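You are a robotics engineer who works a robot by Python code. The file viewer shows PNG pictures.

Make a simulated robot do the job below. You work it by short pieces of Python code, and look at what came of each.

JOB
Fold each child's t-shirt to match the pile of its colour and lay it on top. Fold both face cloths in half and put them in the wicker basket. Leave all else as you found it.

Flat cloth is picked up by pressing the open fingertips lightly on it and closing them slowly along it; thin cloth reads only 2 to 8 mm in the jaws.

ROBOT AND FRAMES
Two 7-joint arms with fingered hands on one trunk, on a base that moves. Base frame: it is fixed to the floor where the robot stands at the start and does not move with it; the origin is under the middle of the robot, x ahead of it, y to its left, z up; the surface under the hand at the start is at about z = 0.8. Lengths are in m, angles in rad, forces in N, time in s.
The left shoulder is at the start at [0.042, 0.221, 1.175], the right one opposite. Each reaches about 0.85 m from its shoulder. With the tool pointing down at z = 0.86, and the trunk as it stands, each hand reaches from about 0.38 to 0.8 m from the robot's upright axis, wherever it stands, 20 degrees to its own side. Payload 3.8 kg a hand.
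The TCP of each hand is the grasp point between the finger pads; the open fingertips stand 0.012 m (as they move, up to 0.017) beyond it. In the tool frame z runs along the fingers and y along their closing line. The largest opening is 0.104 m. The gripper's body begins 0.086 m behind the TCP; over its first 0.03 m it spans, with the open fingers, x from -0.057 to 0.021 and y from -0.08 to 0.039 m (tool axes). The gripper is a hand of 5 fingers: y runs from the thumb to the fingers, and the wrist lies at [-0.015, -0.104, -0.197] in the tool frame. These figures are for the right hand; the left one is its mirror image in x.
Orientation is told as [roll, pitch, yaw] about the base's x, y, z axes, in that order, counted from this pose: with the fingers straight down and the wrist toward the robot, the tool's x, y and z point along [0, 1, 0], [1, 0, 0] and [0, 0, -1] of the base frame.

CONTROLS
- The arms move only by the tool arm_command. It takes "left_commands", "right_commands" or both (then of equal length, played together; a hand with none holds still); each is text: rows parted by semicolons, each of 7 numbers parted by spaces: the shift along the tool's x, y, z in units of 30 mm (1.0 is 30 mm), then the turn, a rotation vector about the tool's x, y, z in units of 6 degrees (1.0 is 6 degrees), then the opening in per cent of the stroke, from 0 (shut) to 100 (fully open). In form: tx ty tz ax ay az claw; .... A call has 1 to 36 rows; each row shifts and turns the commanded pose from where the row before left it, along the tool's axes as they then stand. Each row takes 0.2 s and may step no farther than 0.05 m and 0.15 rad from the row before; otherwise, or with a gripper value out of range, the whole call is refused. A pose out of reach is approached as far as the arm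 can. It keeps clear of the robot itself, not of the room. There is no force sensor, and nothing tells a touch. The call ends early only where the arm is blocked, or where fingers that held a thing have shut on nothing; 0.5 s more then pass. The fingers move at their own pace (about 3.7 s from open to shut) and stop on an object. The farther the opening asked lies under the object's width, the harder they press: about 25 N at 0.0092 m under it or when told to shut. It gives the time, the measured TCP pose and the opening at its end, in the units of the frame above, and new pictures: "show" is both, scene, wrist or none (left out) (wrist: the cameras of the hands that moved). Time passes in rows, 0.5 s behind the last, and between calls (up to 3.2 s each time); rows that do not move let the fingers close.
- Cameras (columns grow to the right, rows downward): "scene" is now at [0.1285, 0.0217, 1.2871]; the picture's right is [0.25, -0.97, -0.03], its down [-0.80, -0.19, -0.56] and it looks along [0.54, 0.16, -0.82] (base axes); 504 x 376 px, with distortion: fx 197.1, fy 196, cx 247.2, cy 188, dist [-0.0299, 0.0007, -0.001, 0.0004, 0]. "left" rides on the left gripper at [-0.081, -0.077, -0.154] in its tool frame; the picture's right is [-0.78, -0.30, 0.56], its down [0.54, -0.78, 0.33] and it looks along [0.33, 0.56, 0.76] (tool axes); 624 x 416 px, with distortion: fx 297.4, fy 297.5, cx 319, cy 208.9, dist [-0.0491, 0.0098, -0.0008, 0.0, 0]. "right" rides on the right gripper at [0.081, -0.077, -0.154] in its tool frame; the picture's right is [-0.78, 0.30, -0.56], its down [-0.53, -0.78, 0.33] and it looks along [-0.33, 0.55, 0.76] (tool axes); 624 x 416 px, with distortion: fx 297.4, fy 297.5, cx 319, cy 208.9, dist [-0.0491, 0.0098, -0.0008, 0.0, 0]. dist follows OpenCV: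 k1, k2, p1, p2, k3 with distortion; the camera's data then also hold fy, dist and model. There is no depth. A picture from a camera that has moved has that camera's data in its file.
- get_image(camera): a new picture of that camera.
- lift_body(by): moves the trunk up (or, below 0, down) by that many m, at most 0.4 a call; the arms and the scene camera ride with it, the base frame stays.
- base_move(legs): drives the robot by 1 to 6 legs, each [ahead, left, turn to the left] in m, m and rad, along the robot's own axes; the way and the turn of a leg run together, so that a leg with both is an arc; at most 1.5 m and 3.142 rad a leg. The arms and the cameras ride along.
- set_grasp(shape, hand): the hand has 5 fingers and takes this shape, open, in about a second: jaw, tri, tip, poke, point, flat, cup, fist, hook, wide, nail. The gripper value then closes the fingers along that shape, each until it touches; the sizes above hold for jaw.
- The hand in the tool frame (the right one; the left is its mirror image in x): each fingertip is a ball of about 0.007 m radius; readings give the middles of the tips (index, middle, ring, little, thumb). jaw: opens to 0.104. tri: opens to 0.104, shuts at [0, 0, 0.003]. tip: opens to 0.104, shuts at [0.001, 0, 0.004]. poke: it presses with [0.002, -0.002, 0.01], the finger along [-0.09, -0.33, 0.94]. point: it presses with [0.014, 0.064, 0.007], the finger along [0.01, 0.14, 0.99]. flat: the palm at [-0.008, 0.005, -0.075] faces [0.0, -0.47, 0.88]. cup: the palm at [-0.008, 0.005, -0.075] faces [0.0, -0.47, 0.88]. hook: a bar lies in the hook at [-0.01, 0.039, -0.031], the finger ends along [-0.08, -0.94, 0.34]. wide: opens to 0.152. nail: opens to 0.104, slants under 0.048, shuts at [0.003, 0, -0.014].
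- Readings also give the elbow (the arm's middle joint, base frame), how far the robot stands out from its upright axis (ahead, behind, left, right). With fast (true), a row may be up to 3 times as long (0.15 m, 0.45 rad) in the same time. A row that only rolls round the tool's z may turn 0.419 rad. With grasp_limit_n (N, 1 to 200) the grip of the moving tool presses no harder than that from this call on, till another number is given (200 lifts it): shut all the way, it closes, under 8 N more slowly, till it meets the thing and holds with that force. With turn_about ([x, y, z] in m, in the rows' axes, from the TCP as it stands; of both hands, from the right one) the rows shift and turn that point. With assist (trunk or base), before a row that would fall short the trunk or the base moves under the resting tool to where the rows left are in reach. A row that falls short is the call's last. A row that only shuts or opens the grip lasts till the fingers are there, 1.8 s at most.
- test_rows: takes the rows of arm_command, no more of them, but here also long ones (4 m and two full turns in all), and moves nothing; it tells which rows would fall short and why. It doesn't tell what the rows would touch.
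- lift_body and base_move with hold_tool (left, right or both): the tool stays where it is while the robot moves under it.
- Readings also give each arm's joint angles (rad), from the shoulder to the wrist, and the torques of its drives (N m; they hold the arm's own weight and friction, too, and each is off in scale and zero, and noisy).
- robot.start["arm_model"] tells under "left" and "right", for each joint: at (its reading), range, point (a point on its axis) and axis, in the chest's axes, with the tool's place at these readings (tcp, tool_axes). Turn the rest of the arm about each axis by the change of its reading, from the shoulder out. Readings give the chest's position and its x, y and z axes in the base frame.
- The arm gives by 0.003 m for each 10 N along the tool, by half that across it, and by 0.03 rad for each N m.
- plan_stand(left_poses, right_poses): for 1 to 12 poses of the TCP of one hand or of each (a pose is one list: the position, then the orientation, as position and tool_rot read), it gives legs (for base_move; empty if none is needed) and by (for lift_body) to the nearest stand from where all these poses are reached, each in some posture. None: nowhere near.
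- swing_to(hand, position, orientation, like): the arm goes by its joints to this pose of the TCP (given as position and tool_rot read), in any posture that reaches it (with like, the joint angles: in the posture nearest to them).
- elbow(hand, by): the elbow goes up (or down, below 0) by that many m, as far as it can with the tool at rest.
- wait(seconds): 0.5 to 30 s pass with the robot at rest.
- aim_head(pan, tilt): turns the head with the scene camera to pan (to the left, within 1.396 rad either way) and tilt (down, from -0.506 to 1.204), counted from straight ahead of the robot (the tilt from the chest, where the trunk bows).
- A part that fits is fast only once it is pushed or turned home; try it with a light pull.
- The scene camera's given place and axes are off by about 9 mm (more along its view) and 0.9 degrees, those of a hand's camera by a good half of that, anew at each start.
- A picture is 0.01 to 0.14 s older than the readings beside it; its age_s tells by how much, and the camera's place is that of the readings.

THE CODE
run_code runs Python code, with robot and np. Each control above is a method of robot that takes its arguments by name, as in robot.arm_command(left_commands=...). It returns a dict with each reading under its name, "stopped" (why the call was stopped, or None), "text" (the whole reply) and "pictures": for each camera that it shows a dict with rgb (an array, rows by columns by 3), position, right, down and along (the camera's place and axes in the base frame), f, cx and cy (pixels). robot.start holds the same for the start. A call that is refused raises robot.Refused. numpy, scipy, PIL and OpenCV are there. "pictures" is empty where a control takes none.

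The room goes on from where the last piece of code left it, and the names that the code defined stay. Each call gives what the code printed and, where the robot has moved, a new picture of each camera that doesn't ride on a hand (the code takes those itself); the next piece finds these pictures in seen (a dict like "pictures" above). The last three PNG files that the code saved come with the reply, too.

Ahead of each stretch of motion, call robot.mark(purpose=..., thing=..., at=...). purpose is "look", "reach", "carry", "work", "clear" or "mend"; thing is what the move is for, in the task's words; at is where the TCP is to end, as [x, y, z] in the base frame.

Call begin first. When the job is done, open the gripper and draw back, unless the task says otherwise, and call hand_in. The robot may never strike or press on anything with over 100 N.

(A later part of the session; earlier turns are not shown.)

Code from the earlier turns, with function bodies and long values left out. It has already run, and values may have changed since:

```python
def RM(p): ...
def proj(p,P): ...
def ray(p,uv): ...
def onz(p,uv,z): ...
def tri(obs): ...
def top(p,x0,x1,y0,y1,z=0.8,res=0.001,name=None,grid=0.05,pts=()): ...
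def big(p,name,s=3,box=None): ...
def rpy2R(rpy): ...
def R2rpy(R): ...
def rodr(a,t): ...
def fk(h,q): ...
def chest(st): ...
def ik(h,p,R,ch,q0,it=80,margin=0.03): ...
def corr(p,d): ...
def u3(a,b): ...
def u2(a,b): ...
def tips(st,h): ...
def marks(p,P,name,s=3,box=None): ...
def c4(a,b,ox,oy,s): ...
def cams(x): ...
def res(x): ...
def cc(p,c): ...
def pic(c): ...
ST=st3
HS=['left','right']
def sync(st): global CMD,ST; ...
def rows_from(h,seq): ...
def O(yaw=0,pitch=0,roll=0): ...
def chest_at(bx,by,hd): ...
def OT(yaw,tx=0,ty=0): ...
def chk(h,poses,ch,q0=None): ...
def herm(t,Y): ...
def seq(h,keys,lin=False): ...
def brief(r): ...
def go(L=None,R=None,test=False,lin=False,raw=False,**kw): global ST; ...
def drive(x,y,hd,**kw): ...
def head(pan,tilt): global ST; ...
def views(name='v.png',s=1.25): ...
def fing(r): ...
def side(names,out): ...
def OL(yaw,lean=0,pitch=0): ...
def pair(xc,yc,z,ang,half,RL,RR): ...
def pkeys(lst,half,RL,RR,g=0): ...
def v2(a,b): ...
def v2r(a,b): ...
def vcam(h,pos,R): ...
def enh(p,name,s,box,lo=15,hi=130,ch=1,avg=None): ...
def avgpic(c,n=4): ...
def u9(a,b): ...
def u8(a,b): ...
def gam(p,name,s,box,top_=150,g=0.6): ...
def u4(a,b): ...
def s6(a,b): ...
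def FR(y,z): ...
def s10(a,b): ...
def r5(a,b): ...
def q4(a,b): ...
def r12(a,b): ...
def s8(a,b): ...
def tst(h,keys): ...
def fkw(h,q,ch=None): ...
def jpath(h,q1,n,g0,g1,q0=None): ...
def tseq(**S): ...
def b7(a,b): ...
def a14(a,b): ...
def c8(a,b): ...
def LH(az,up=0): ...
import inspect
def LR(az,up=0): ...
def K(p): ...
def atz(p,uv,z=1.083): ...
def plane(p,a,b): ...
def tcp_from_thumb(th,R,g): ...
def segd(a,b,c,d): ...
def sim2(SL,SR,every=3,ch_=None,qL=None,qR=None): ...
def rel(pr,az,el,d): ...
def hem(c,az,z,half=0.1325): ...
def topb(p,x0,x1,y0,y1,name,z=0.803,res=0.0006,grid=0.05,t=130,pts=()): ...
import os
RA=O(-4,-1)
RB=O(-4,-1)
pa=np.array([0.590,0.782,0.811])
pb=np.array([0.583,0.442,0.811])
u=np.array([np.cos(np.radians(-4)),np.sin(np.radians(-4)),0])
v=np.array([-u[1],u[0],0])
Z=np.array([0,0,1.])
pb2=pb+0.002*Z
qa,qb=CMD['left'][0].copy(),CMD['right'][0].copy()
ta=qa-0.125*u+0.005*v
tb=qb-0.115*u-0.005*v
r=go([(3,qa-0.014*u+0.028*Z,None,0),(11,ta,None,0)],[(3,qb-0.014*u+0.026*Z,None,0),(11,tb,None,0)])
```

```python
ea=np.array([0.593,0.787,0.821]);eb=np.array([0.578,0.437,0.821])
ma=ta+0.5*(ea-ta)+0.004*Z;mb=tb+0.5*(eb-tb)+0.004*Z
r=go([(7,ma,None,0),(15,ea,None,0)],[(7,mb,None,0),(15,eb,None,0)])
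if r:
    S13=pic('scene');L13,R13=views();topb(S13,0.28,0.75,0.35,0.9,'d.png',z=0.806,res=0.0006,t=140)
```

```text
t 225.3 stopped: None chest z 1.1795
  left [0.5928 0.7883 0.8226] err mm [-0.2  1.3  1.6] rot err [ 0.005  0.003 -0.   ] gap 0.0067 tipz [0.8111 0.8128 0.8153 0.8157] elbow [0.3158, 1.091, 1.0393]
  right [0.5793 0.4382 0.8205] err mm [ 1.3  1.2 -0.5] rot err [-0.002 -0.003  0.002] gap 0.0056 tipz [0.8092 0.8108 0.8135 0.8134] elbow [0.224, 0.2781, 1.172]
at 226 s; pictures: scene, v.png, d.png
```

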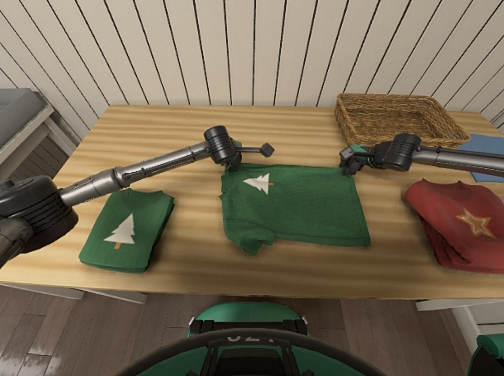

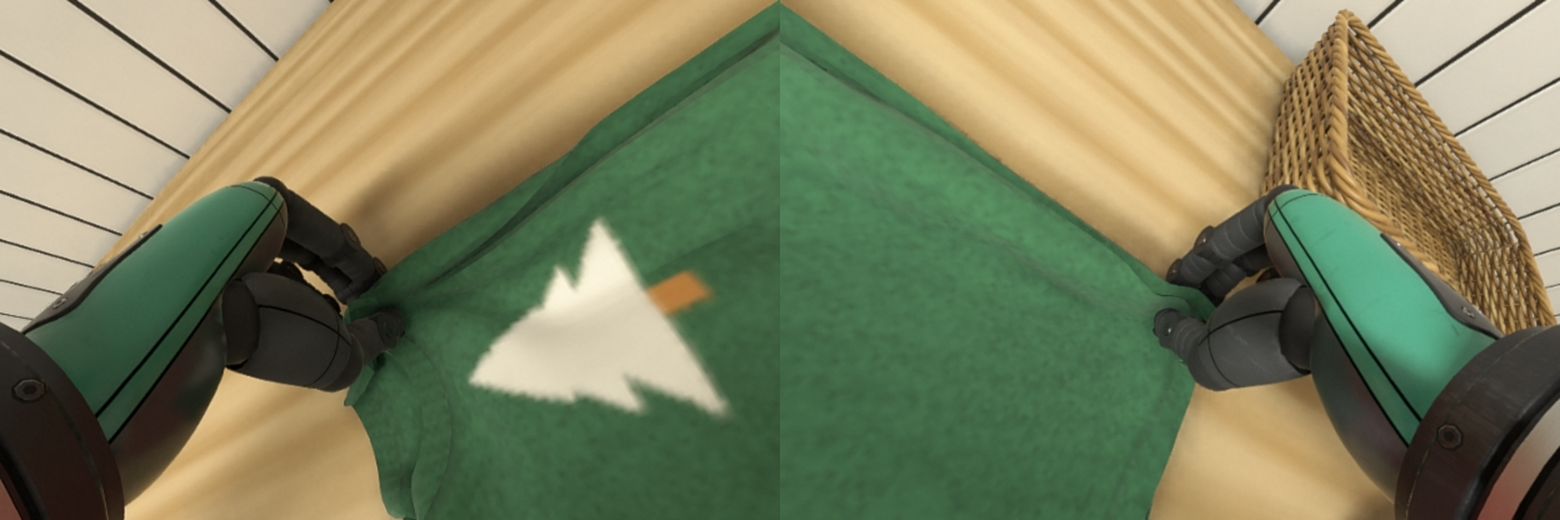

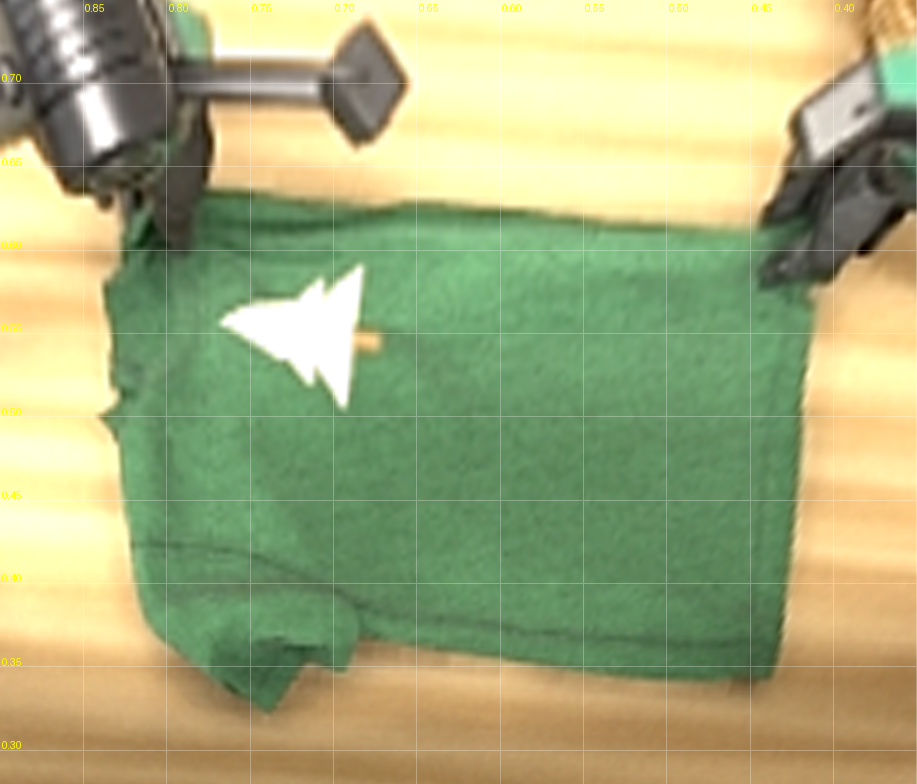

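```python
ha=np.array([0.455,0.80,0.885]);hb=np.array([0.435,0.44,0.885])
robot.mark(purpose='clear',thing="green child's t-shirt",at=[float(x) for x in ha])
r=go([(7,ea+0.008*u+0.002*Z,None,38),(11,ea+0.006*u+0.05*Z,None,45),(18,ha,None,60)],[(7,eb+0.008*u+0.002*Z,None,38),(11,eb+0.006*u+0.05*Z,None,45),(18,hb,None,60)])
if r:
    S14=avgpic('scene',3);L14,R14=views();topb(S14,0.28,0.75,0.35,0.9,'d.png',z=0.808,res=0.0006,t=140)
    topb(L14,0.3,0.7,0.6,0.9,'a.png',z=0.808,t=150);topb(R14,0.3,0.7,0.35,0.75,'b.png',z=0.808,t=150);side(['a.png','b.png'],'c.png');os.remove('a.png');os.remove('b.png')
```

```text
t 230.1 stopped: None chest z 1.1795
  left [0.4543 0.8014 0.8865] err mm [-0.7  1.4  1.5] rot err [0.005 0.001 0.002] gap 0.0611 tipz [0.8763 0.8758 0.8807 0.8747] elbow [0.2889, 1.1449, 1.052]
  right [0.4362 0.4414 0.884 ] err mm [ 1.2  1.4 -1. ] rot err [ 0.004 -0.004  0.005] gap 0.0611 tipz [0.8746 0.8741 0.8776 0.8742] elbow [0.0691, 0.242, 1.1549]
at 230 s; pictures: scene, v.png, d.png, c.png
```

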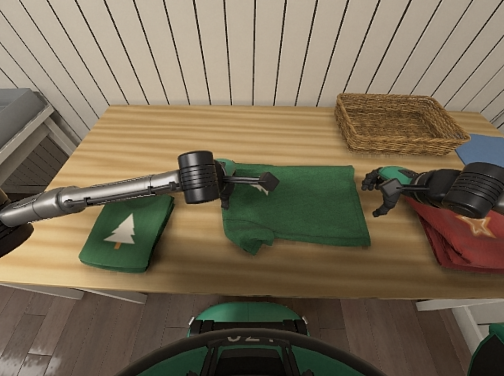

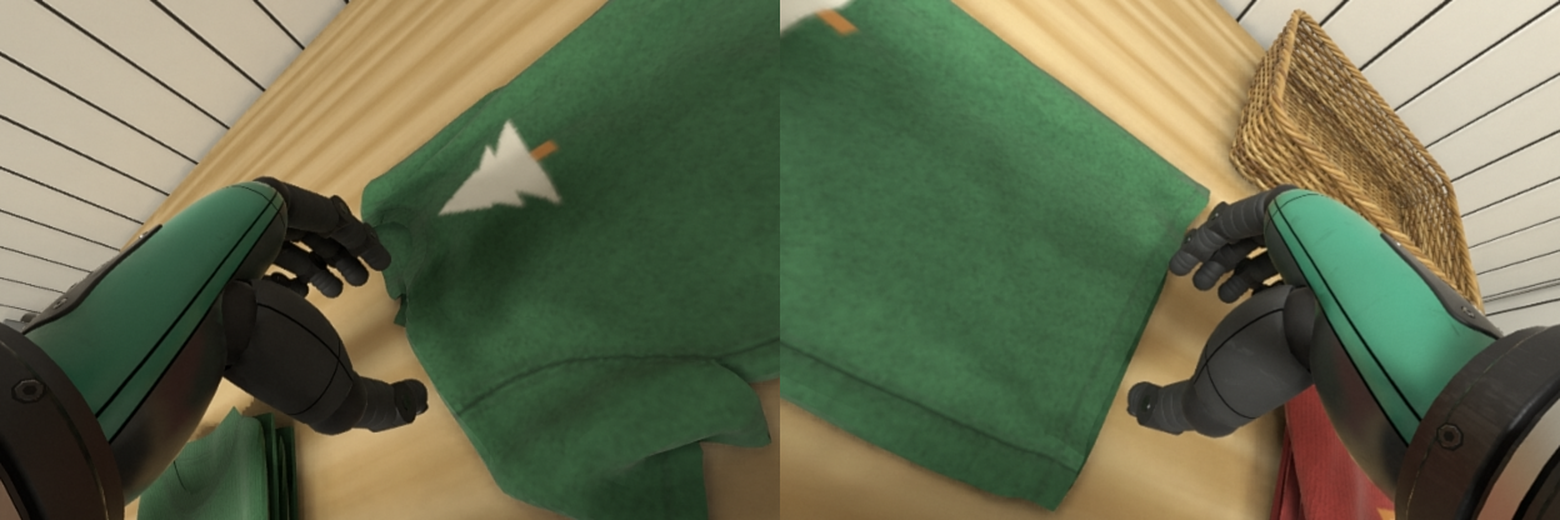

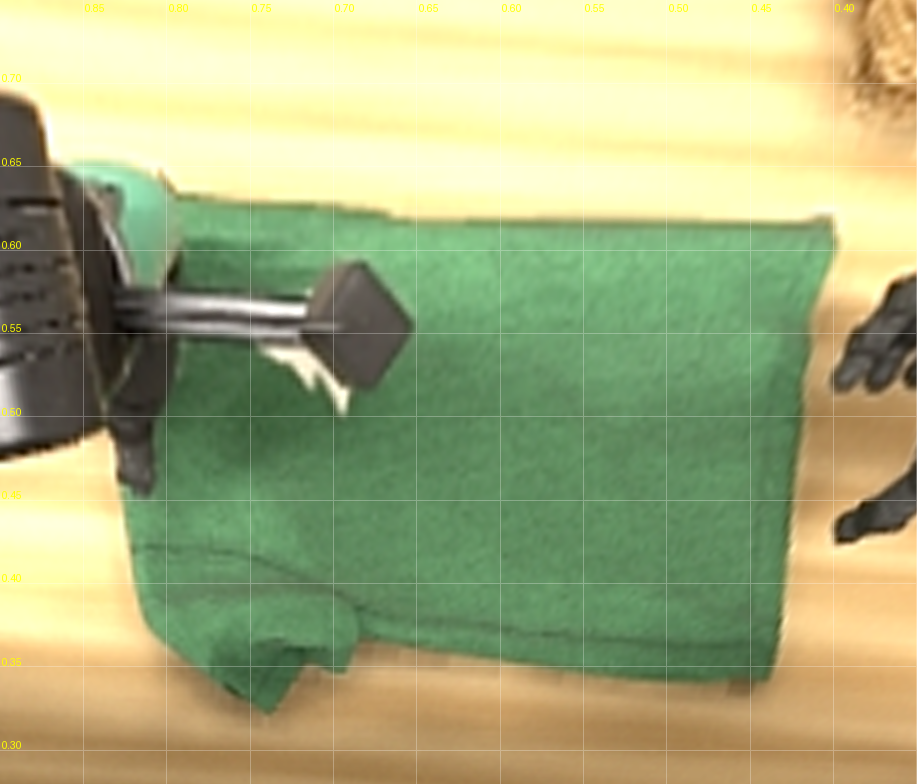

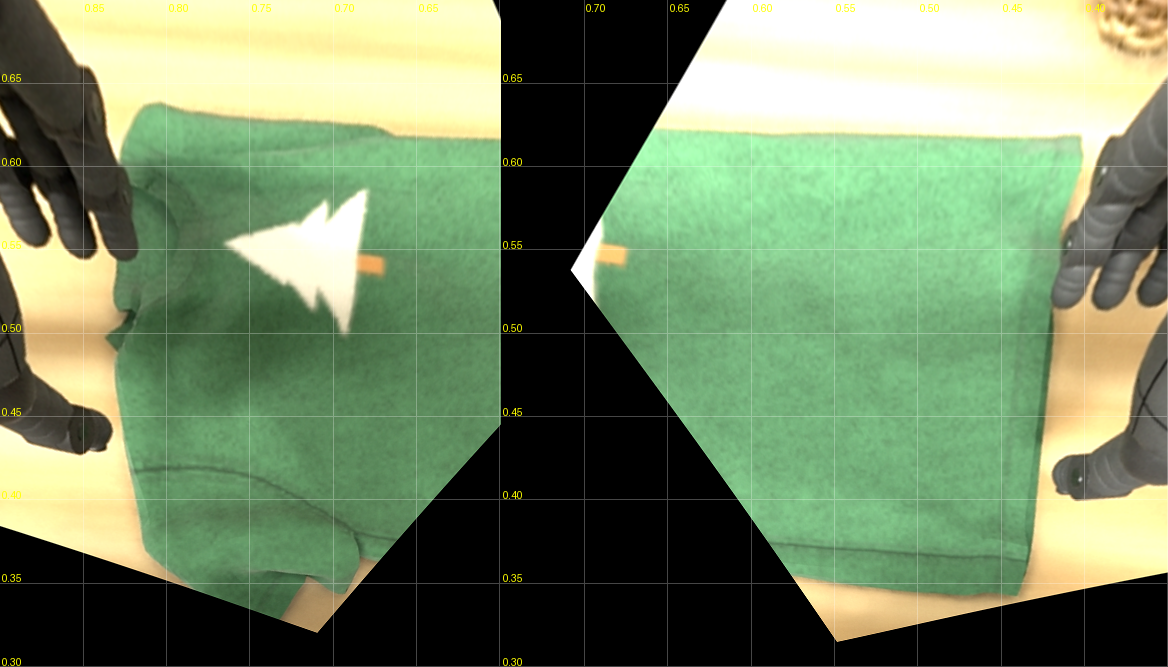

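```python
pa=np.array([0.466,0.795,0.8115]);pb=np.array([0.447,0.457,0.8115])
robot.mark(purpose='reach',thing="green child's t-shirt (near side)",at=[float(x) for x in pa])
r=go([(4,pa+[0,0,0.02],RA,60),(6,pa+[0,0,0.005],None,60),(7,pa,None,60)],[(4,pb+[0,0,0.02],RB,60),(6,pb+[0,0,0.005],None,60),(7,pb,None,60)])
if r:
    ez=[r[h+'_position'][2]-0.8115 for h in HS];print(ez)
    dz=[np.clip(e-0.003,-0.003,0.004) for e in ez]
    pa2=pa+dz[0]*Z;pb2=pb+dz[1]*Z
    r=go([(1,pa2,None,57),(14,pa2+0.029*u,None,0),(16,None,None,0)],[(1,pb2,None,57),(14,pb2+0.029*u,None,0),(16,None,None,0)],lin=True)
    fing(r);views()
```

```text
t 232.0 stopped: None chest z 1.1795
  left [0.4654 0.7961 0.8149] err mm [-0.6  1.1  3.4] rot err [ 0.004 -0.002 -0.   ] gap 0.0614 tipz [0.8048 0.8043 0.8092 0.803 ] elbow [0.2799, 1.137, 1.0288]
  right [0.4491 0.4591 0.8153] err mm [2.1 2.1 3.8] rot err [0.    0.    0.003] gap 0.0611 tipz [0.8058 0.8053 0.8088 0.8047] elbow [0.132, 0.2458, 1.162]
[0.0033999999999999586, 0.0038000000000000256]
t 235.9 stopped: None chest z 1.1791
  left [0.494  0.7943 0.8151] err mm [-0.9  1.3  3.2] rot err [ 0.004  0.001 -0.   ] gap 0.0074 tipz [0.8046 0.8052 0.8077 0.8078] elbow [0.2882, 1.129, 1.0299]
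  right [0.4773 0.4564 0.8154] err mm [1.4 1.4 3.1] rot err [-0.001 -0.011  0.003] gap 0.0085 tipz [0.8045 0.8062 0.8091 0.8082] elbow [0.152, 0.2499, 1.16]
[[-0.0058, 0.011, 0.0037], [0.0114, 0.0103, 0.0031], [0.0268, 0.0052, 0.0006], [0.0417, 0.0082, -0.013], [-0.0021, -0.0028, 0.0002]]
[[0.0083, 0.012, 0.0042], [-0.0111, 0.0125, 0.0026], [-0.0279, 0.0083, -0.0005], [-0.0432, 0.01, -0.0121], [0.0023, -0.0013, 0.0002]]
[13.59, 1.54, 4.9, 2.13, -0.35, 0.07, -0.06]
[7.17, -0.82, 5.11, 0.28, 0.02, 0.02, -0.06]
at 236 s; pictures: scene, v.png
```

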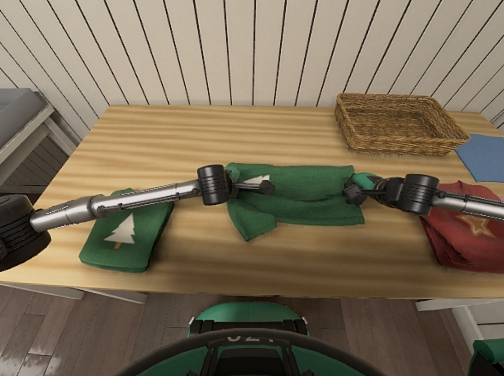

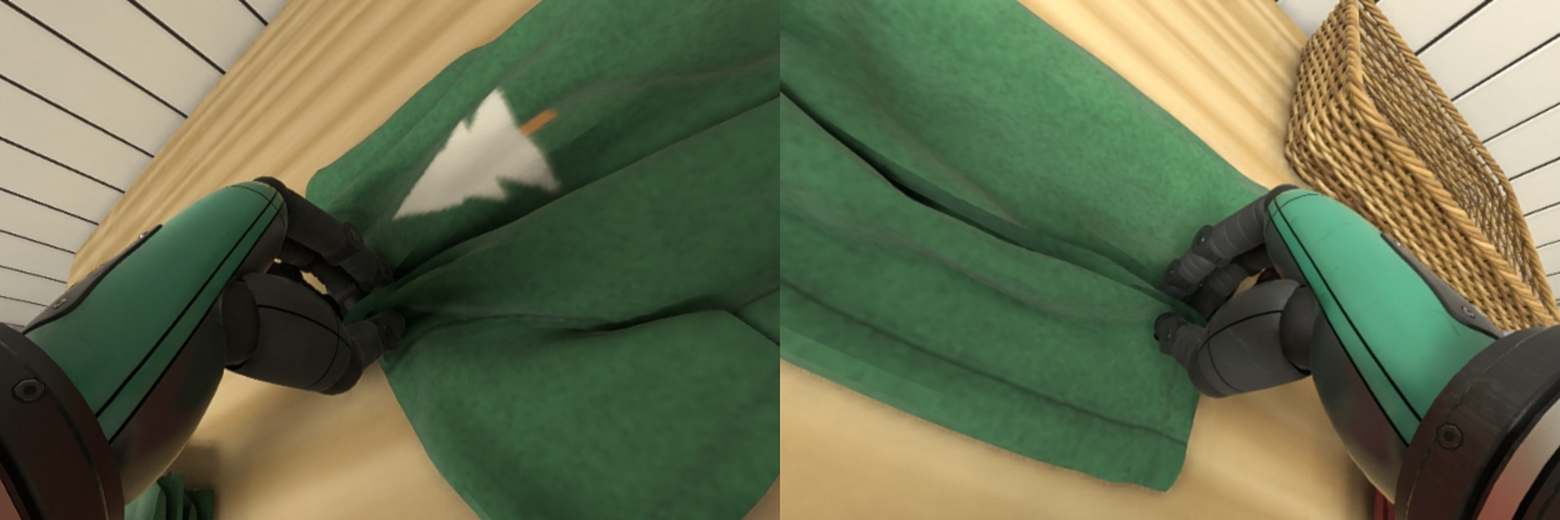

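```python
qa,qb=CMD['left'][0].copy(),CMD['right'][0].copy()
ta=qa+0.112*u+0.005*v;ta[2]=0.952;tb=qb+0.10*u-0.005*v;tb[2]=0.93
robot.mark(purpose='work',thing="green child's t-shirt (fold near side under)",at=[float(x) for x in qa])
r=go([(3,qa+0.018*u+0.026*Z,None,0),(11,ta,None,0)],[(3,qb+0.016*u+0.022*Z,None,0),(11,tb,None,0)])
if r:
    S15=pic('scene');L15,R15=views();gam(S15,'a.png',4,(170,90,420,260),150,0.75)
```

```text
t 238.6 stopped: None chest z 1.1792
  left [0.6064 0.7909 0.9538] err mm [-0.6  0.7  1.8] rot err [ 0.007  0.003 -0.   ] gap 0.0037 tipz [0.9416 0.9435 0.9469 0.9458] elbow [0.339, 1.0929, 1.0899]
  right [0.5765 0.4445 0.9301] err mm [1.2 1.5 0.1] rot err [-0.    -0.002  0.004] gap 0.0022 tipz [0.9193 0.9186 0.9221 0.9235] elbow [0.1942, 0.2642, 1.1879]
at 239 s; pictures: scene, v.png, a.png
```

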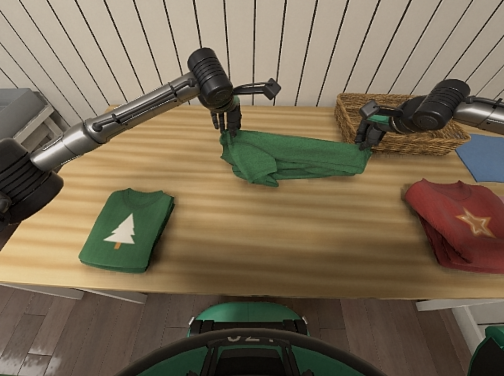

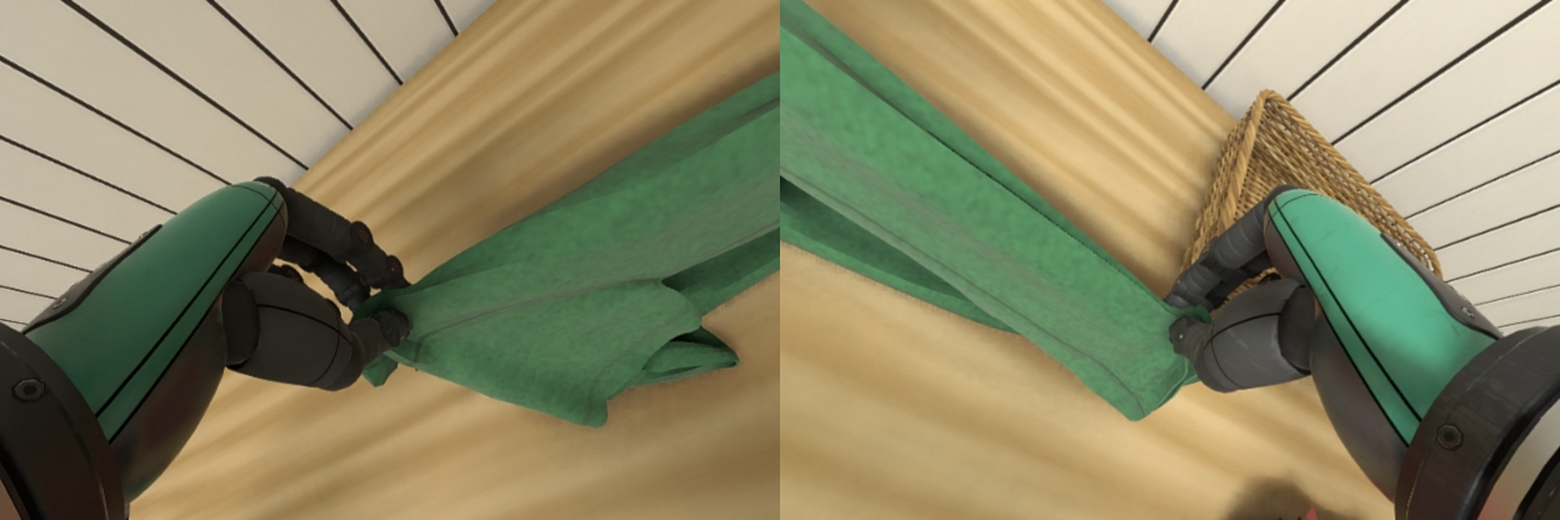

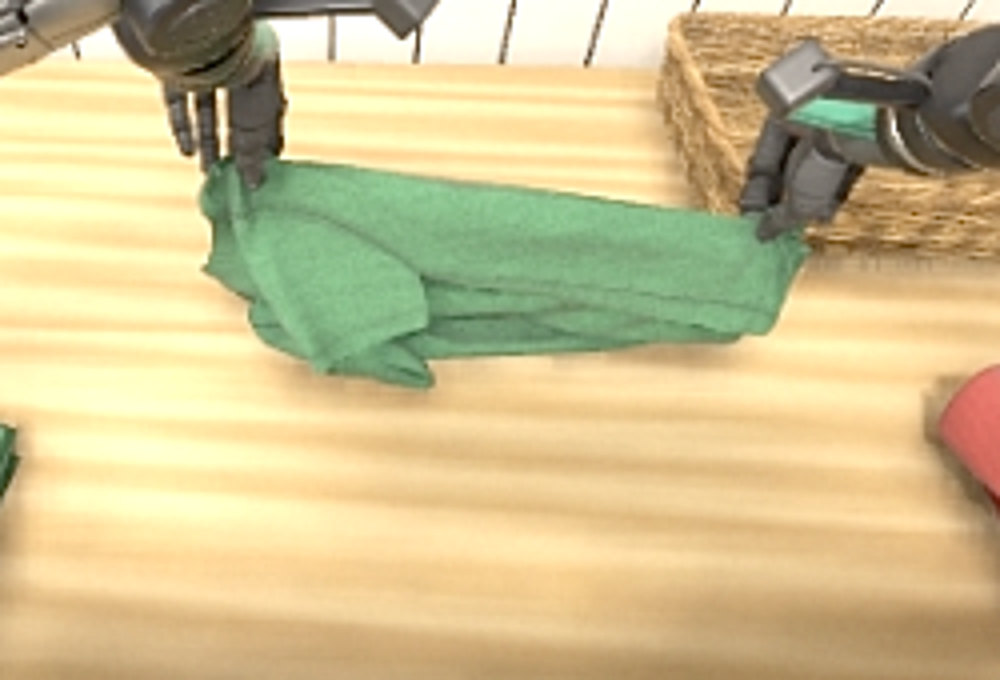

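```python
print(tri([(S15,(170+322/4,90+372/4)),(L15,(603/1.25,425/1.25))]))
ea=qa+0.004*v;ea[2]=0.825;eb=qb-0.004*v;eb[2]=0.822
r=go([(3,ta-0.008*u-0.028*Z,None,0),(9,ta+0.56*(ea-ta)-0.004*Z,None,0),(16,ea,None,0)],[(3,tb-0.006*u-0.028*Z,None,0),(9,tb+0.56*(eb-tb)-0.004*Z,None,0),(16,eb,None,0)])
if r:
    S15=pic('scene');L15,R15=views();topb(S15,0.33,0.72,0.35,0.9,'d.png',z=0.81,res=0.0006,t=140)
```

```text
(array([0.5312, 0.7431, 0.8283]), [0.012626209923780964, 0.05189558892715257])
t 242.8 stopped: None chest z 1.18
  left [0.4943 0.7976 0.8267] err mm [-0.9  0.6  1.7] rot err [0.003 0.003 0.002] gap 0.0037 tipz [0.8145 0.8164 0.8197 0.8187] elbow [0.287, 1.1331, 1.035]
  right [0.477  0.4521 0.8231] err mm [1.3 1.1 1.1] rot err [-0.    -0.005  0.003] gap 0.0022 tipz [0.8123 0.8117 0.8151 0.8165] elbow [0.1439, 0.249, 1.161]
at 243 s; pictures: scene, v.png, d.png
```

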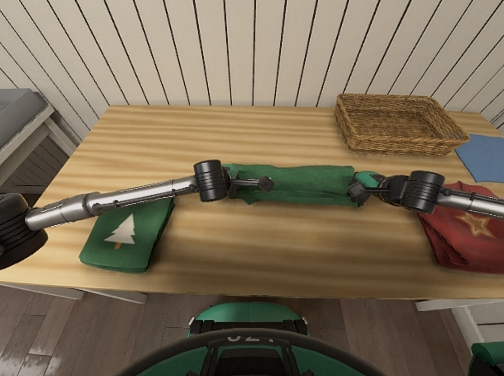

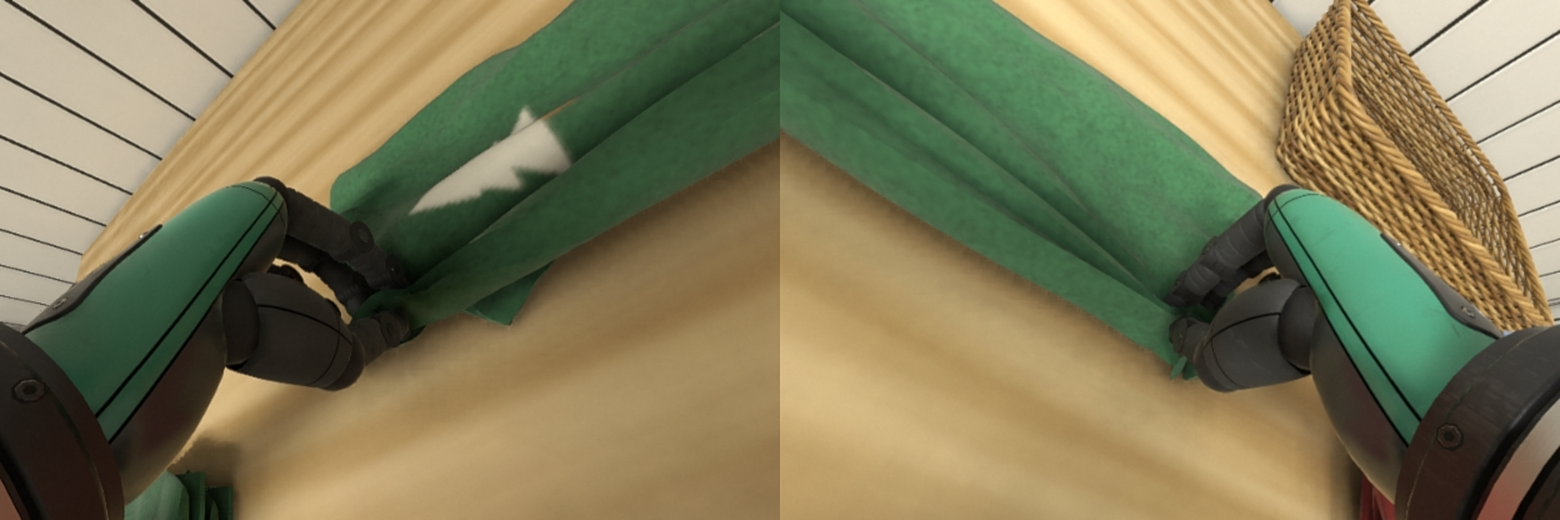

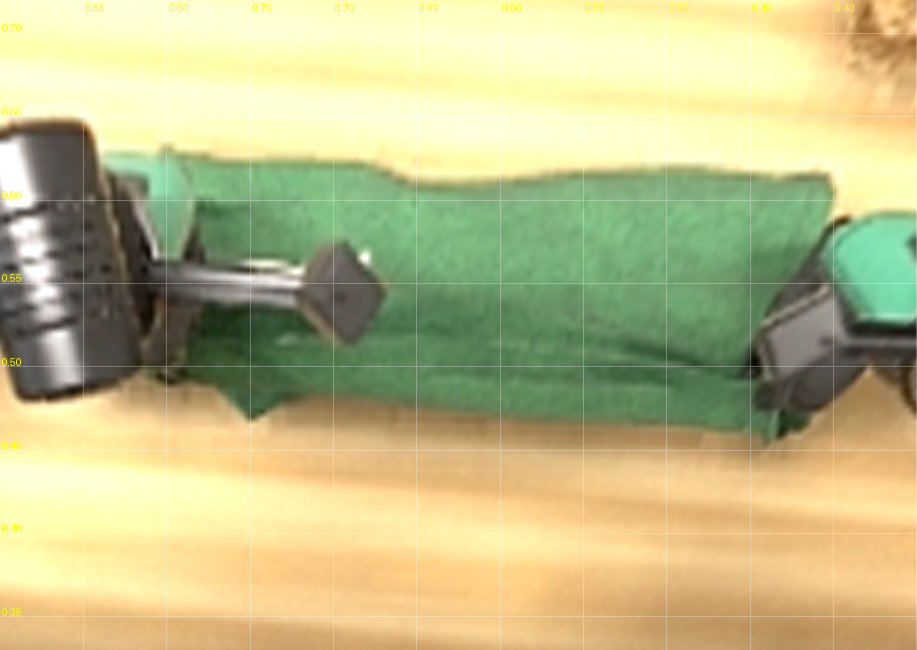

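```python
ha=np.array([0.47,0.86,0.95]);hb=np.array([0.48,0.40,0.95])
robot.mark(purpose='clear',thing="green child's t-shirt",at=[float(x) for x in ha])
r=go([(2,ea-0.009*u,None,0),(9,ea-0.02*u+0.002*Z,None,36),(13,ea-0.02*u+0.05*Z,None,45),(18,ha,O(5,-5),60)],[(2,eb-0.009*u,None,0),(9,eb-0.02*u+0.002*Z,None,36),(13,eb-0.02*u+0.05*Z,None,45),(18,hb,O(10,-5),60)])
if r:
    S16=avgpic('scene',3);L16,R16=views();topb(S16,0.33,0.72,0.35,0.9,'d.png',z=0.812,res=0.0006,t=140)
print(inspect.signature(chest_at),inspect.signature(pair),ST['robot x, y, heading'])
print([k for k in ST if 'stand' in k or 'out' in k],[ST[k] for k in ST if 'stand' in k or 'out' in k])
```

```text
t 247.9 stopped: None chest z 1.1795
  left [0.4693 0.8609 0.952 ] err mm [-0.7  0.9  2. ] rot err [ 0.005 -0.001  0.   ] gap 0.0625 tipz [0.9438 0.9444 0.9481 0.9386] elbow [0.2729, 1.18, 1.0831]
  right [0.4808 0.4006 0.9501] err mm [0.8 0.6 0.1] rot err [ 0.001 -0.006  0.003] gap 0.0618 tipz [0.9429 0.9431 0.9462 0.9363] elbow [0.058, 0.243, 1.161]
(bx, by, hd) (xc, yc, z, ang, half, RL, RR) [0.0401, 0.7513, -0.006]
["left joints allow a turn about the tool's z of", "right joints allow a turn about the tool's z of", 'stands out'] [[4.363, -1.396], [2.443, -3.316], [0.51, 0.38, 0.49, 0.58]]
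at 248 s; pictures: scene, v.png, d.png
```

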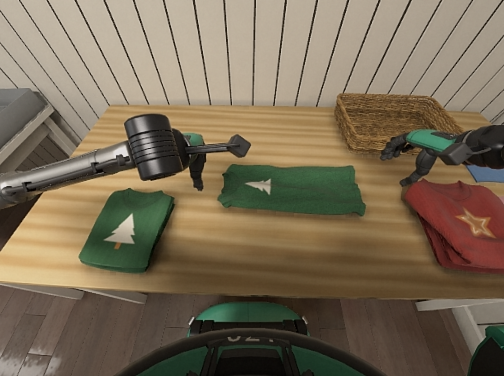

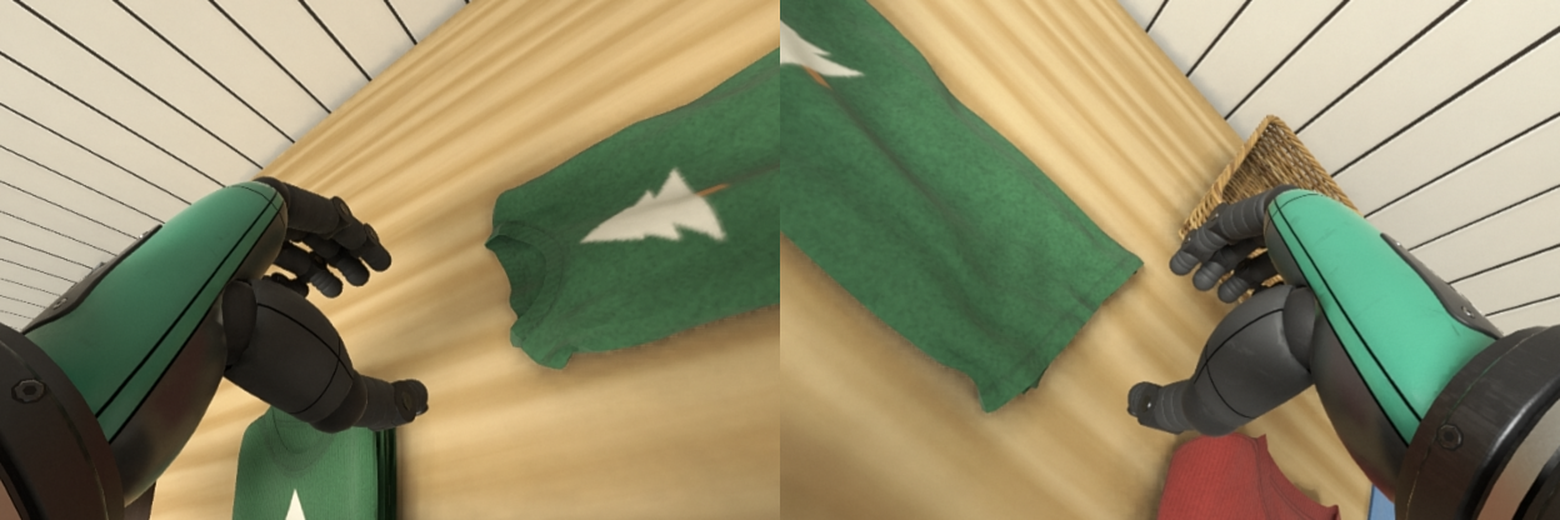

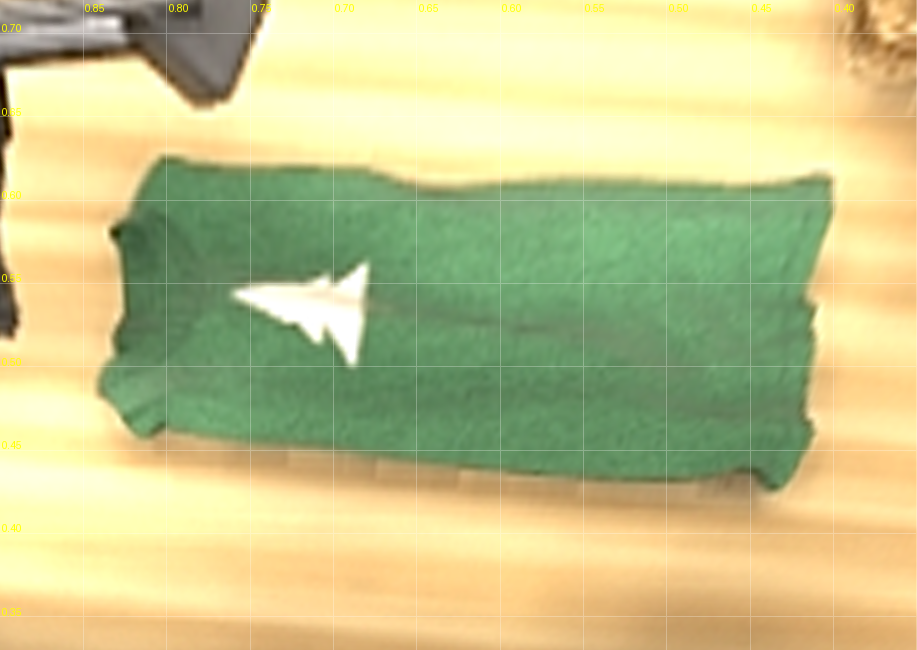

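```python
a,b=pair(0.5,0.75,0.9,0,0.05,OL(-20,-25),OL(20,25));print(np.round(a[0],3),np.round(a[1][:,2],2),np.round(b[0],3),np.round(b[1][:,2],2))
for yw,ln,half in ((20,15,0.06),(20,15,0.05),(20,22,0.05),(10,22,0.05),(10,15,0.05),(0,22,0.05),(0,28,0.05),(20,28,0.045),(10,28,0.045),(30,15,0.05)):
    a,b=pair(0.52,0.75,0.90,0,half,OL(-yw,-ln),OL(yw,ln))
    t=robot.test_rows(left_commands=rows_from('left',[(a[0]+[0,0.05,0],a[1],65),(a[0],a[1],65)]),right_commands=rows_from('right',[(b[0]-[0,0.05,0],b[1],65),(b[0],b[1],65)]))['text'].split('\n')[0][:160]
    print(yw,ln,half,t)
```

```text
[0.5 0.8 0.9] [-0.14 -0.4  -0.91] [0.5 0.7 0.9] [-0.14  0.4  -0.91]
20 15 0.06 every row is in reach
20 15 0.05 every row is in reach
20 22 0.05 every row is in reach
10 22 0.05 every row is in reach
10 15 0.05 every row is in reach
0 22 0.05 every row is in reach
0 28 0.05 every row is in reach
20 28 0.045 every row is in reach
10 28 0.045 every row is in reach
30 15 0.05 every row is in reach
at 248 s; pictures: scene
```

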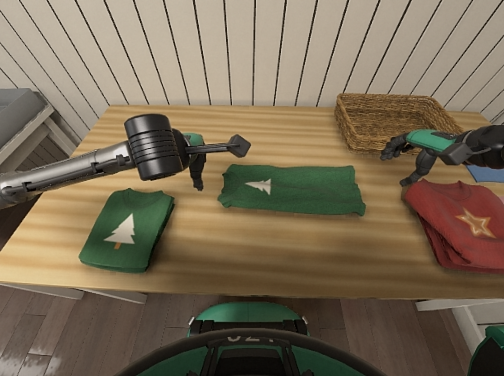

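```python
for yw,ln,half in ((0,0,0.01),(0,0,0.05),(20,5,0.06)):
    a,b=pair(0.52,0.75,0.90,0,half,OL(-yw,-ln),OL(yw,ln))
    t=robot.test_rows(left_commands=rows_from('left',[(a[0]+[0,0.05,0],a[1],65),(a[0],a[1],65)]),right_commands=rows_from('right',[(b[0]-[0,0.05,0],b[1],65),(b[0],b[1],65)]))['text'].split('\n')[0][:260]
    print(yw,ln,half,t)
# distance of right-hand parts from the mirror plane
for yw,ln,half in ((20,5,0.073),(20,15,0.05),(20,20,0.05),(15,20,0.052),(10,22,0.05),(10,20,0.055),(0,25,0.05)):
    Rr=OL(yw,ln);pts={'cam':[0.081,-0.077,-0.154],'idx':[0.006,0.043,0.003],'knuckle':[0.024,0.06,-0.05],'body':[0.021,0.039,-0.086]}
    print(yw,ln,half,{k:round(half-(Rr@np.array(p))[1],3) for k,p in pts.items()},'tipz',np.round((np.array([[0.006,0.042,0.004],[-0.011,0.042,0.004],[0,-0.042,0.003]])@Rr.T)[:,2],4))
```

```text
0 0 0.01 left hand would fall short: row 2 (row 2: the arm would meet the other arm; short by 0.016 m and 0.0 rad; another posture of the arm reaches the last pose; with assist the robot looks for a place from which the rows are in reach)
0 0 0.05 every row is in reach
20 5 0.06 every row is in reach
20 5 0.073 {'cam': np.float64(0.036), 'idx': np.float64(0.052), 'knuckle': np.float64(0.034), 'body': np.float64(0.047)} tipz [-0.0035 -0.0049 -0.003 ]
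20 15 0.05 {'cam': np.float64(0.04), 'idx': np.float64(0.029), 'knuckle': np.float64(0.02), 'body': np.float64(0.039)} tipz [-0.0023 -0.0067 -0.0029]
20 20 0.05 {'cam': np.float64(0.054), 'idx': np.float64(0.029), 'knuckle': np.float64(0.024), 'body': np.float64(0.046)} tipz [-0.0017 -0.0075 -0.0028]
15 20 0.052 {'cam': np.float64(0.049), 'idx': np.float64(0.034), 'knuckle': np.float64(0.031), 'body': np.float64(0.051)} tipz [-0.0017 -0.0075 -0.0028]
10 22 0.05 {'cam': np.float64(0.046), 'idx': np.float64(0.036), 'knuckle': np.float64(0.036), 'body': np.float64(0.056)} tipz [-0.0015 -0.0078 -0.0028]
10 20 0.055 {'cam': np.float64(0.045), 'idx': np.float64(0.041), 'knuckle': np.float64(0.039), 'body': np.float64(0.058)} tipz [-0.0017 -0.0075 -0.0028]
0 25 0.05 {'cam': np.float64(0.042), 'idx': np.float64(0.043), 'knuckle': np.float64(0.049), 'body': np.float64(0.067)} tipz [-0.0011 -0.0083 -0.0027]
at 248 s; pictures: scene
```

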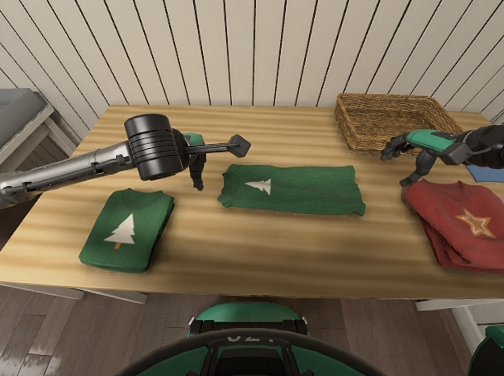

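```python
RLg=OL(-14,-16);RRg=OL(14,16);HALF=0.053
cx,cy,ang=0.524,0.606,87
a,b=pair(cx,cy,0.815,ang,HALF,RLg,RRg);a2,b2=pair(cx,cy,1.06,ang,HALF,RLg,RRg)
print(np.round(a[0],3),np.round(b[0],3))
c=chest_at(0.04,0.751,0);print(c[0],chest(ST)[0]); print(chest_at(0,0,45)[1].round(2))
for bx,by,hd in ((0.02,0.55,20),(0.02,0.48,25),(0.01,0.45,33),(0.01,0.40,33),(0.0,0.40,40),(0.0,0.35,40),(-0.01,0.33,45),(-0.01,0.28,50)):
    c=chest_at(bx,by,hd);out=[]
    for h,P_ in (('left',[a,a2]),('right',[b,b2])):
        q=np.array(ST[h+'_joint angles'])
        for p,Rm in P_:
            q,e,PP=ik(h,p,Rm,c,q,it=250);out.append('%s %s %.3f'%(h[0],np.round(q,1),e))
    print(bx,by,hd,*out,sep=' | ')
```

```text
[0.471 0.609 0.815] [0.577 0.603 0.815]
[0.04   0.751  1.1793] [0.0423 0.7557 1.1795]
[[ 0.7  -0.71  0.08]
 [ 0.7   0.71  0.08]
 [-0.11  0.    0.99]]
0.02 | 0.55 | 20 | l [ 1.  -0.  -1.4  1.5  0.2 -1.9  2.3] 0.000 | l [ 1.9 -0.  -1.6  1.6  1.2 -2.   2.6] 0.000 | r [ 1.5  0.5 -1.8  0.9  2.4 -1.2 -1.2] 0.000 | r [ 1.9  0.6 -1.8  1.1  2.4 -1.4 -0.9] 0.000
0.02 | 0.48 | 25 | l [ 1.   0.1 -1.4  1.6  0.2 -1.9  2.2] 0.000 | l [ 1.8  0.1 -1.5  1.7  1.1 -2.   2.4] 0.000 | r [ 1.5  0.5 -1.8  0.9  2.4 -1.1 -1.1] 0.000 | r [ 1.9  0.6 -1.7  1.1  2.4 -1.4 -0.8] 0.000
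0.01 | 0.45 | 33 | l [ 1.  -0.  -1.4  1.5  0.2 -1.7  2.1] 0.000 | l [ 1.7 -0.  -1.4  1.6  0.9 -2.   2.2] 0.000 | r [ 1.5  0.6 -1.8  1.   2.4 -1.1 -1.1] 0.000 | r [ 1.9  0.7 -1.8  1.1  2.4 -1.3 -0.8] 0.000
0.01 | 0.4 | 33 | l [ 1.   0.1 -1.4  1.5  0.2 -1.7  2. ] 0.000 | l [ 1.6  0.1 -1.3  1.7  0.8 -2.   2.1] 0.000 | r [ 1.5  0.5 -1.7  0.8  2.4 -1.1 -1.1] 0.000 | r [ 1.9  0.6 -1.7  1.   2.4 -1.4 -0.8] 0.000
0.0 | 0.4 | 40 | l [ 1.  -0.1 -1.4  1.4  0.2 -1.6  2. ] 0.000 | l [ 1.5 -0.1 -1.2  1.5  0.5 -2.   1.9] 0.000 | r [ 1.5  0.7 -1.8  0.9  2.4 -1.  -1.1] 0.000 | r [ 1.9  0.8 -1.8  1.1  2.4 -1.3 -0.7] 0.000
0.0 | 0.35 | 40 | l [ 1.   0.  -1.4  1.4  0.2 -1.5  1.9] 0.000 | l [ 1.4 -0.  -1.1  1.5  0.4 -2.   1.7] 0.000 | r [ 1.4  0.5 -1.7  0.7  2.4 -1.1 -1.1] 0.000 | r [ 1.9  0.6 -1.7  0.9  2.4 -1.3 -0.7] 0.000
-0.01 | 0.33 | 45 | l [ 1.1 -0.1 -1.4  1.2  0.2 -1.4  1.9] 0.000 | l [ 1.4 -0.1 -1.1  1.4  0.5 -1.9  1.7] 0.000 | r [ 1.4  0.5 -1.7  0.6  2.4 -1.1 -1.1] 0.000 | r [ 1.9  0.7 -1.8  0.9  2.4 -1.3 -0.7] 0.000
-0.01 | 0.28 | 50 | l [ 1.1 -0.1 -1.3  1.1  0.3 -1.3  1.7] 0.000 | l [ 1.5 -0.2 -1.1  1.2  0.5 -1.7  1.6] 0.000 | r [ 1.4  0.5 -1.7  0.5  2.5 -1.1 -1.1] 0.000 | r [ 1.9  0.7 -1.8  0.8  2.4 -1.3 -0.7] 0.000
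at 248 s; pictures: none, as the robot has not moved
```

```python
robot.mark(purpose='reach',thing="green child's t-shirt (midline)",at=[0.471,0.609,0.815])
r=drive(0.012,0.50,28)
S17=avgpic('scene',3);topb(S17,0.33,0.72,0.35,0.9,'d.png',z=0.812,res=0.0006,t=140,pts=[a[0],b[0]])
print(ST['left_position'],ST['right_position'])
```

```text
base [0.0099, 0.5073, 0.479] None
[0.3451, 0.8018, 0.9516] [0.569, 0.4005, 0.9505]
at 250 s; pictures: scene, d.png
```

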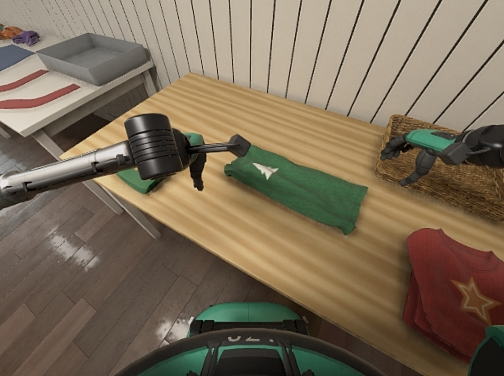

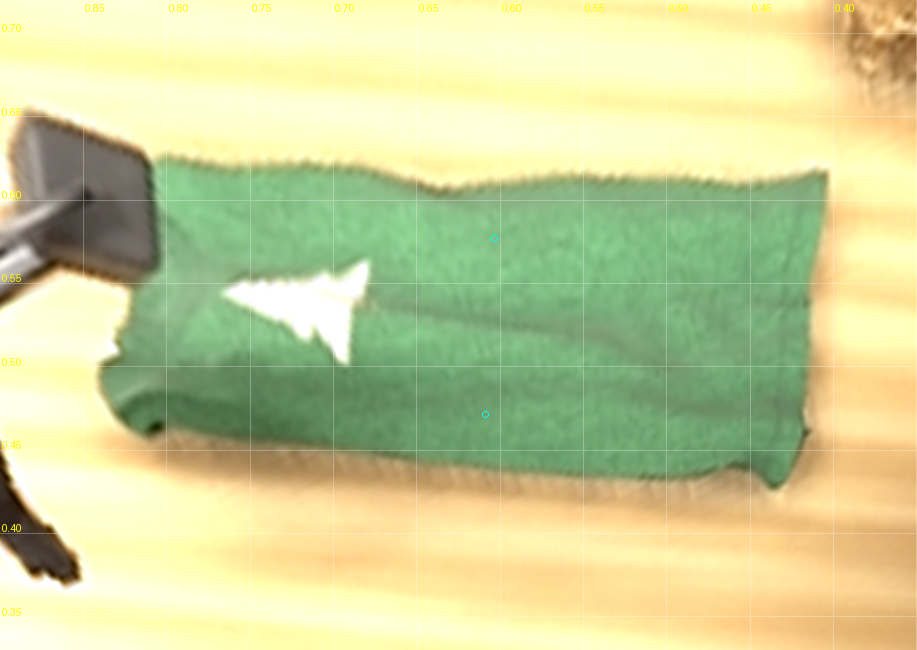

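```python
a,b=pair(cx,cy,0.8145,ang,HALF,RLg,RRg)
KL=[(11,a[0]+[-0.012,0.008,0.06],a[1],68),(14,a[0]+[0,0,0.012],None,68),(16,a[0],None,68)]
KR=[(11,b[0]+[0.008,-0.008,0.06],b[1],68),(14,b[0]+[0,0,0.012],None,68),(16,b[0],None,68)]
def camgap(SL,SR):
    c=[np.linalg.norm(x[0]+x[1]@np.array([-0.081,-0.077,-0.154])-y[0]-y[1]@np.array([0.081,-0.077,-0.154])) for x,y in zip(SL,SR)]
    return np.round(c,2)
print(camgap(seq('left',KL),seq('right',KR)))
r=go(KL,KR)
if r: fing(r);views()
```

```text
[0.3  0.28 0.26 0.23 0.2  0.16 0.14 0.11 0.1  0.09 0.1  0.09 0.08 0.07 0.07 0.07]
t 253.9 stopped: None chest z 1.1801
  left [0.4708 0.6071 0.8186] err mm [-0.3 -1.7  4.1] rot err [ 0.01  -0.001 -0.   ] gap 0.0722 tipz [0.8098 0.8048 0.8046 0.8085] elbow [0.189, 0.797, 1.0241]
  right [0.5774 0.6035 0.8219] err mm [0.5 0.3 7.4] rot err [ 0.021 -0.006 -0.002] gap 0.071 tipz [0.814  0.8089 0.8083 0.8106] elbow [0.4391, 0.2989, 1.1179]
[[-0.0058, 0.0414, 0.004], [0.0109, 0.042, 0.0044], [0.027, 0.0433, 0.0001], [0.0429, 0.0438, -0.0133], [0.0001, -0.0435, 0.0027]]
[[0.0066, 0.0423, 0.0036], [-0.0108, 0.0415, 0.0041], [-0.027, 0.0421, 0.0002], [-0.042, 0.0425, -0.0123], [-0.0005, -0.043, 0.0035]]
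[11.82, -3.41, 3.45, 1.34, 0.34, 0.18, -0.06]
[11.18, 0.14, 3.39, -0.79, -0.59, 0.41, -0.1]
at 254 s; pictures: scene, v.png
```

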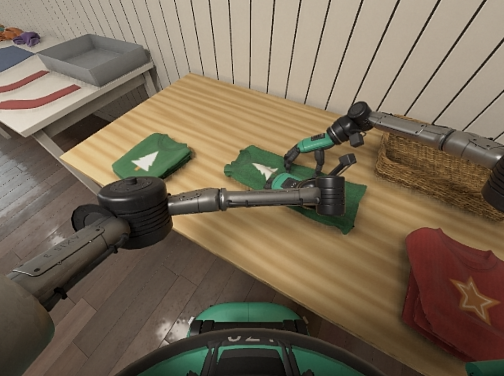

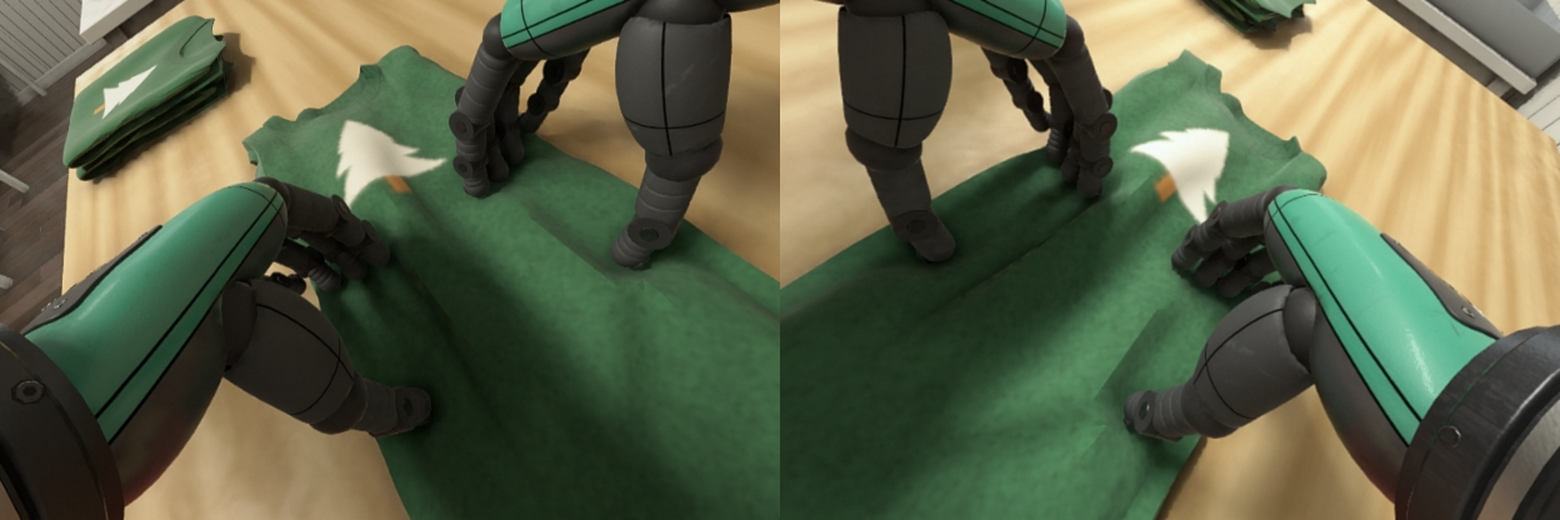

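```python
RLg=OL(-14,-16,-3);RRg=OL(14,16,-3)
a,b=pair(cx,cy,0.8135,ang,HALF,RLg,RRg)
pb2=b[0]+0.003*Z
r=go([(1,a[0],a[1],66),(16,None,None,0),(18,None,None,0)],[(1,pb2,b[1],66),(16,None,None,0),(18,None,None,0)],lin=True)
if r: fing(r);views()
```

```text
t 259.6 stopped: None chest z 1.1797
  left [0.4713 0.6081 0.8175] err mm [ 0.2 -0.7  4. ] rot err [ 0.004 -0.    -0.005] gap 0.0111 tipz [0.8092 0.8053 0.805  0.8114] elbow [0.191, 0.7899, 1.024]
  right [0.5775 0.604  0.8216] err mm [0.6 0.8 5.1] rot err [ 0.013 -0.003  0.004] gap 0.0122 tipz [0.8142 0.8094 0.8093 0.8132] elbow [0.4379, 0.294, 1.1129]
[[-0.0067, 0.0137, 0.004], [0.0115, 0.0127, 0.0028], [0.0277, 0.0173, -0.0012], [0.0431, 0.0092, -0.0126], [-0.0035, -0.0037, -0.0001]]
[[0.005, 0.0142, 0.0028], [-0.0113, 0.0145, 0.0032], [-0.027, 0.0158, -0.001], [-0.0423, 0.0108, -0.0122], [0.0006, -0.0046, 0.0013]]
[11.12, -3.88, 3.8, 2.09, 0.38, 0.39, -0.09]
[13.18, 1.49, 3.87, -1.62, -0.52, -0.2, -0.11]
at 260 s; pictures: scene, v.png
```

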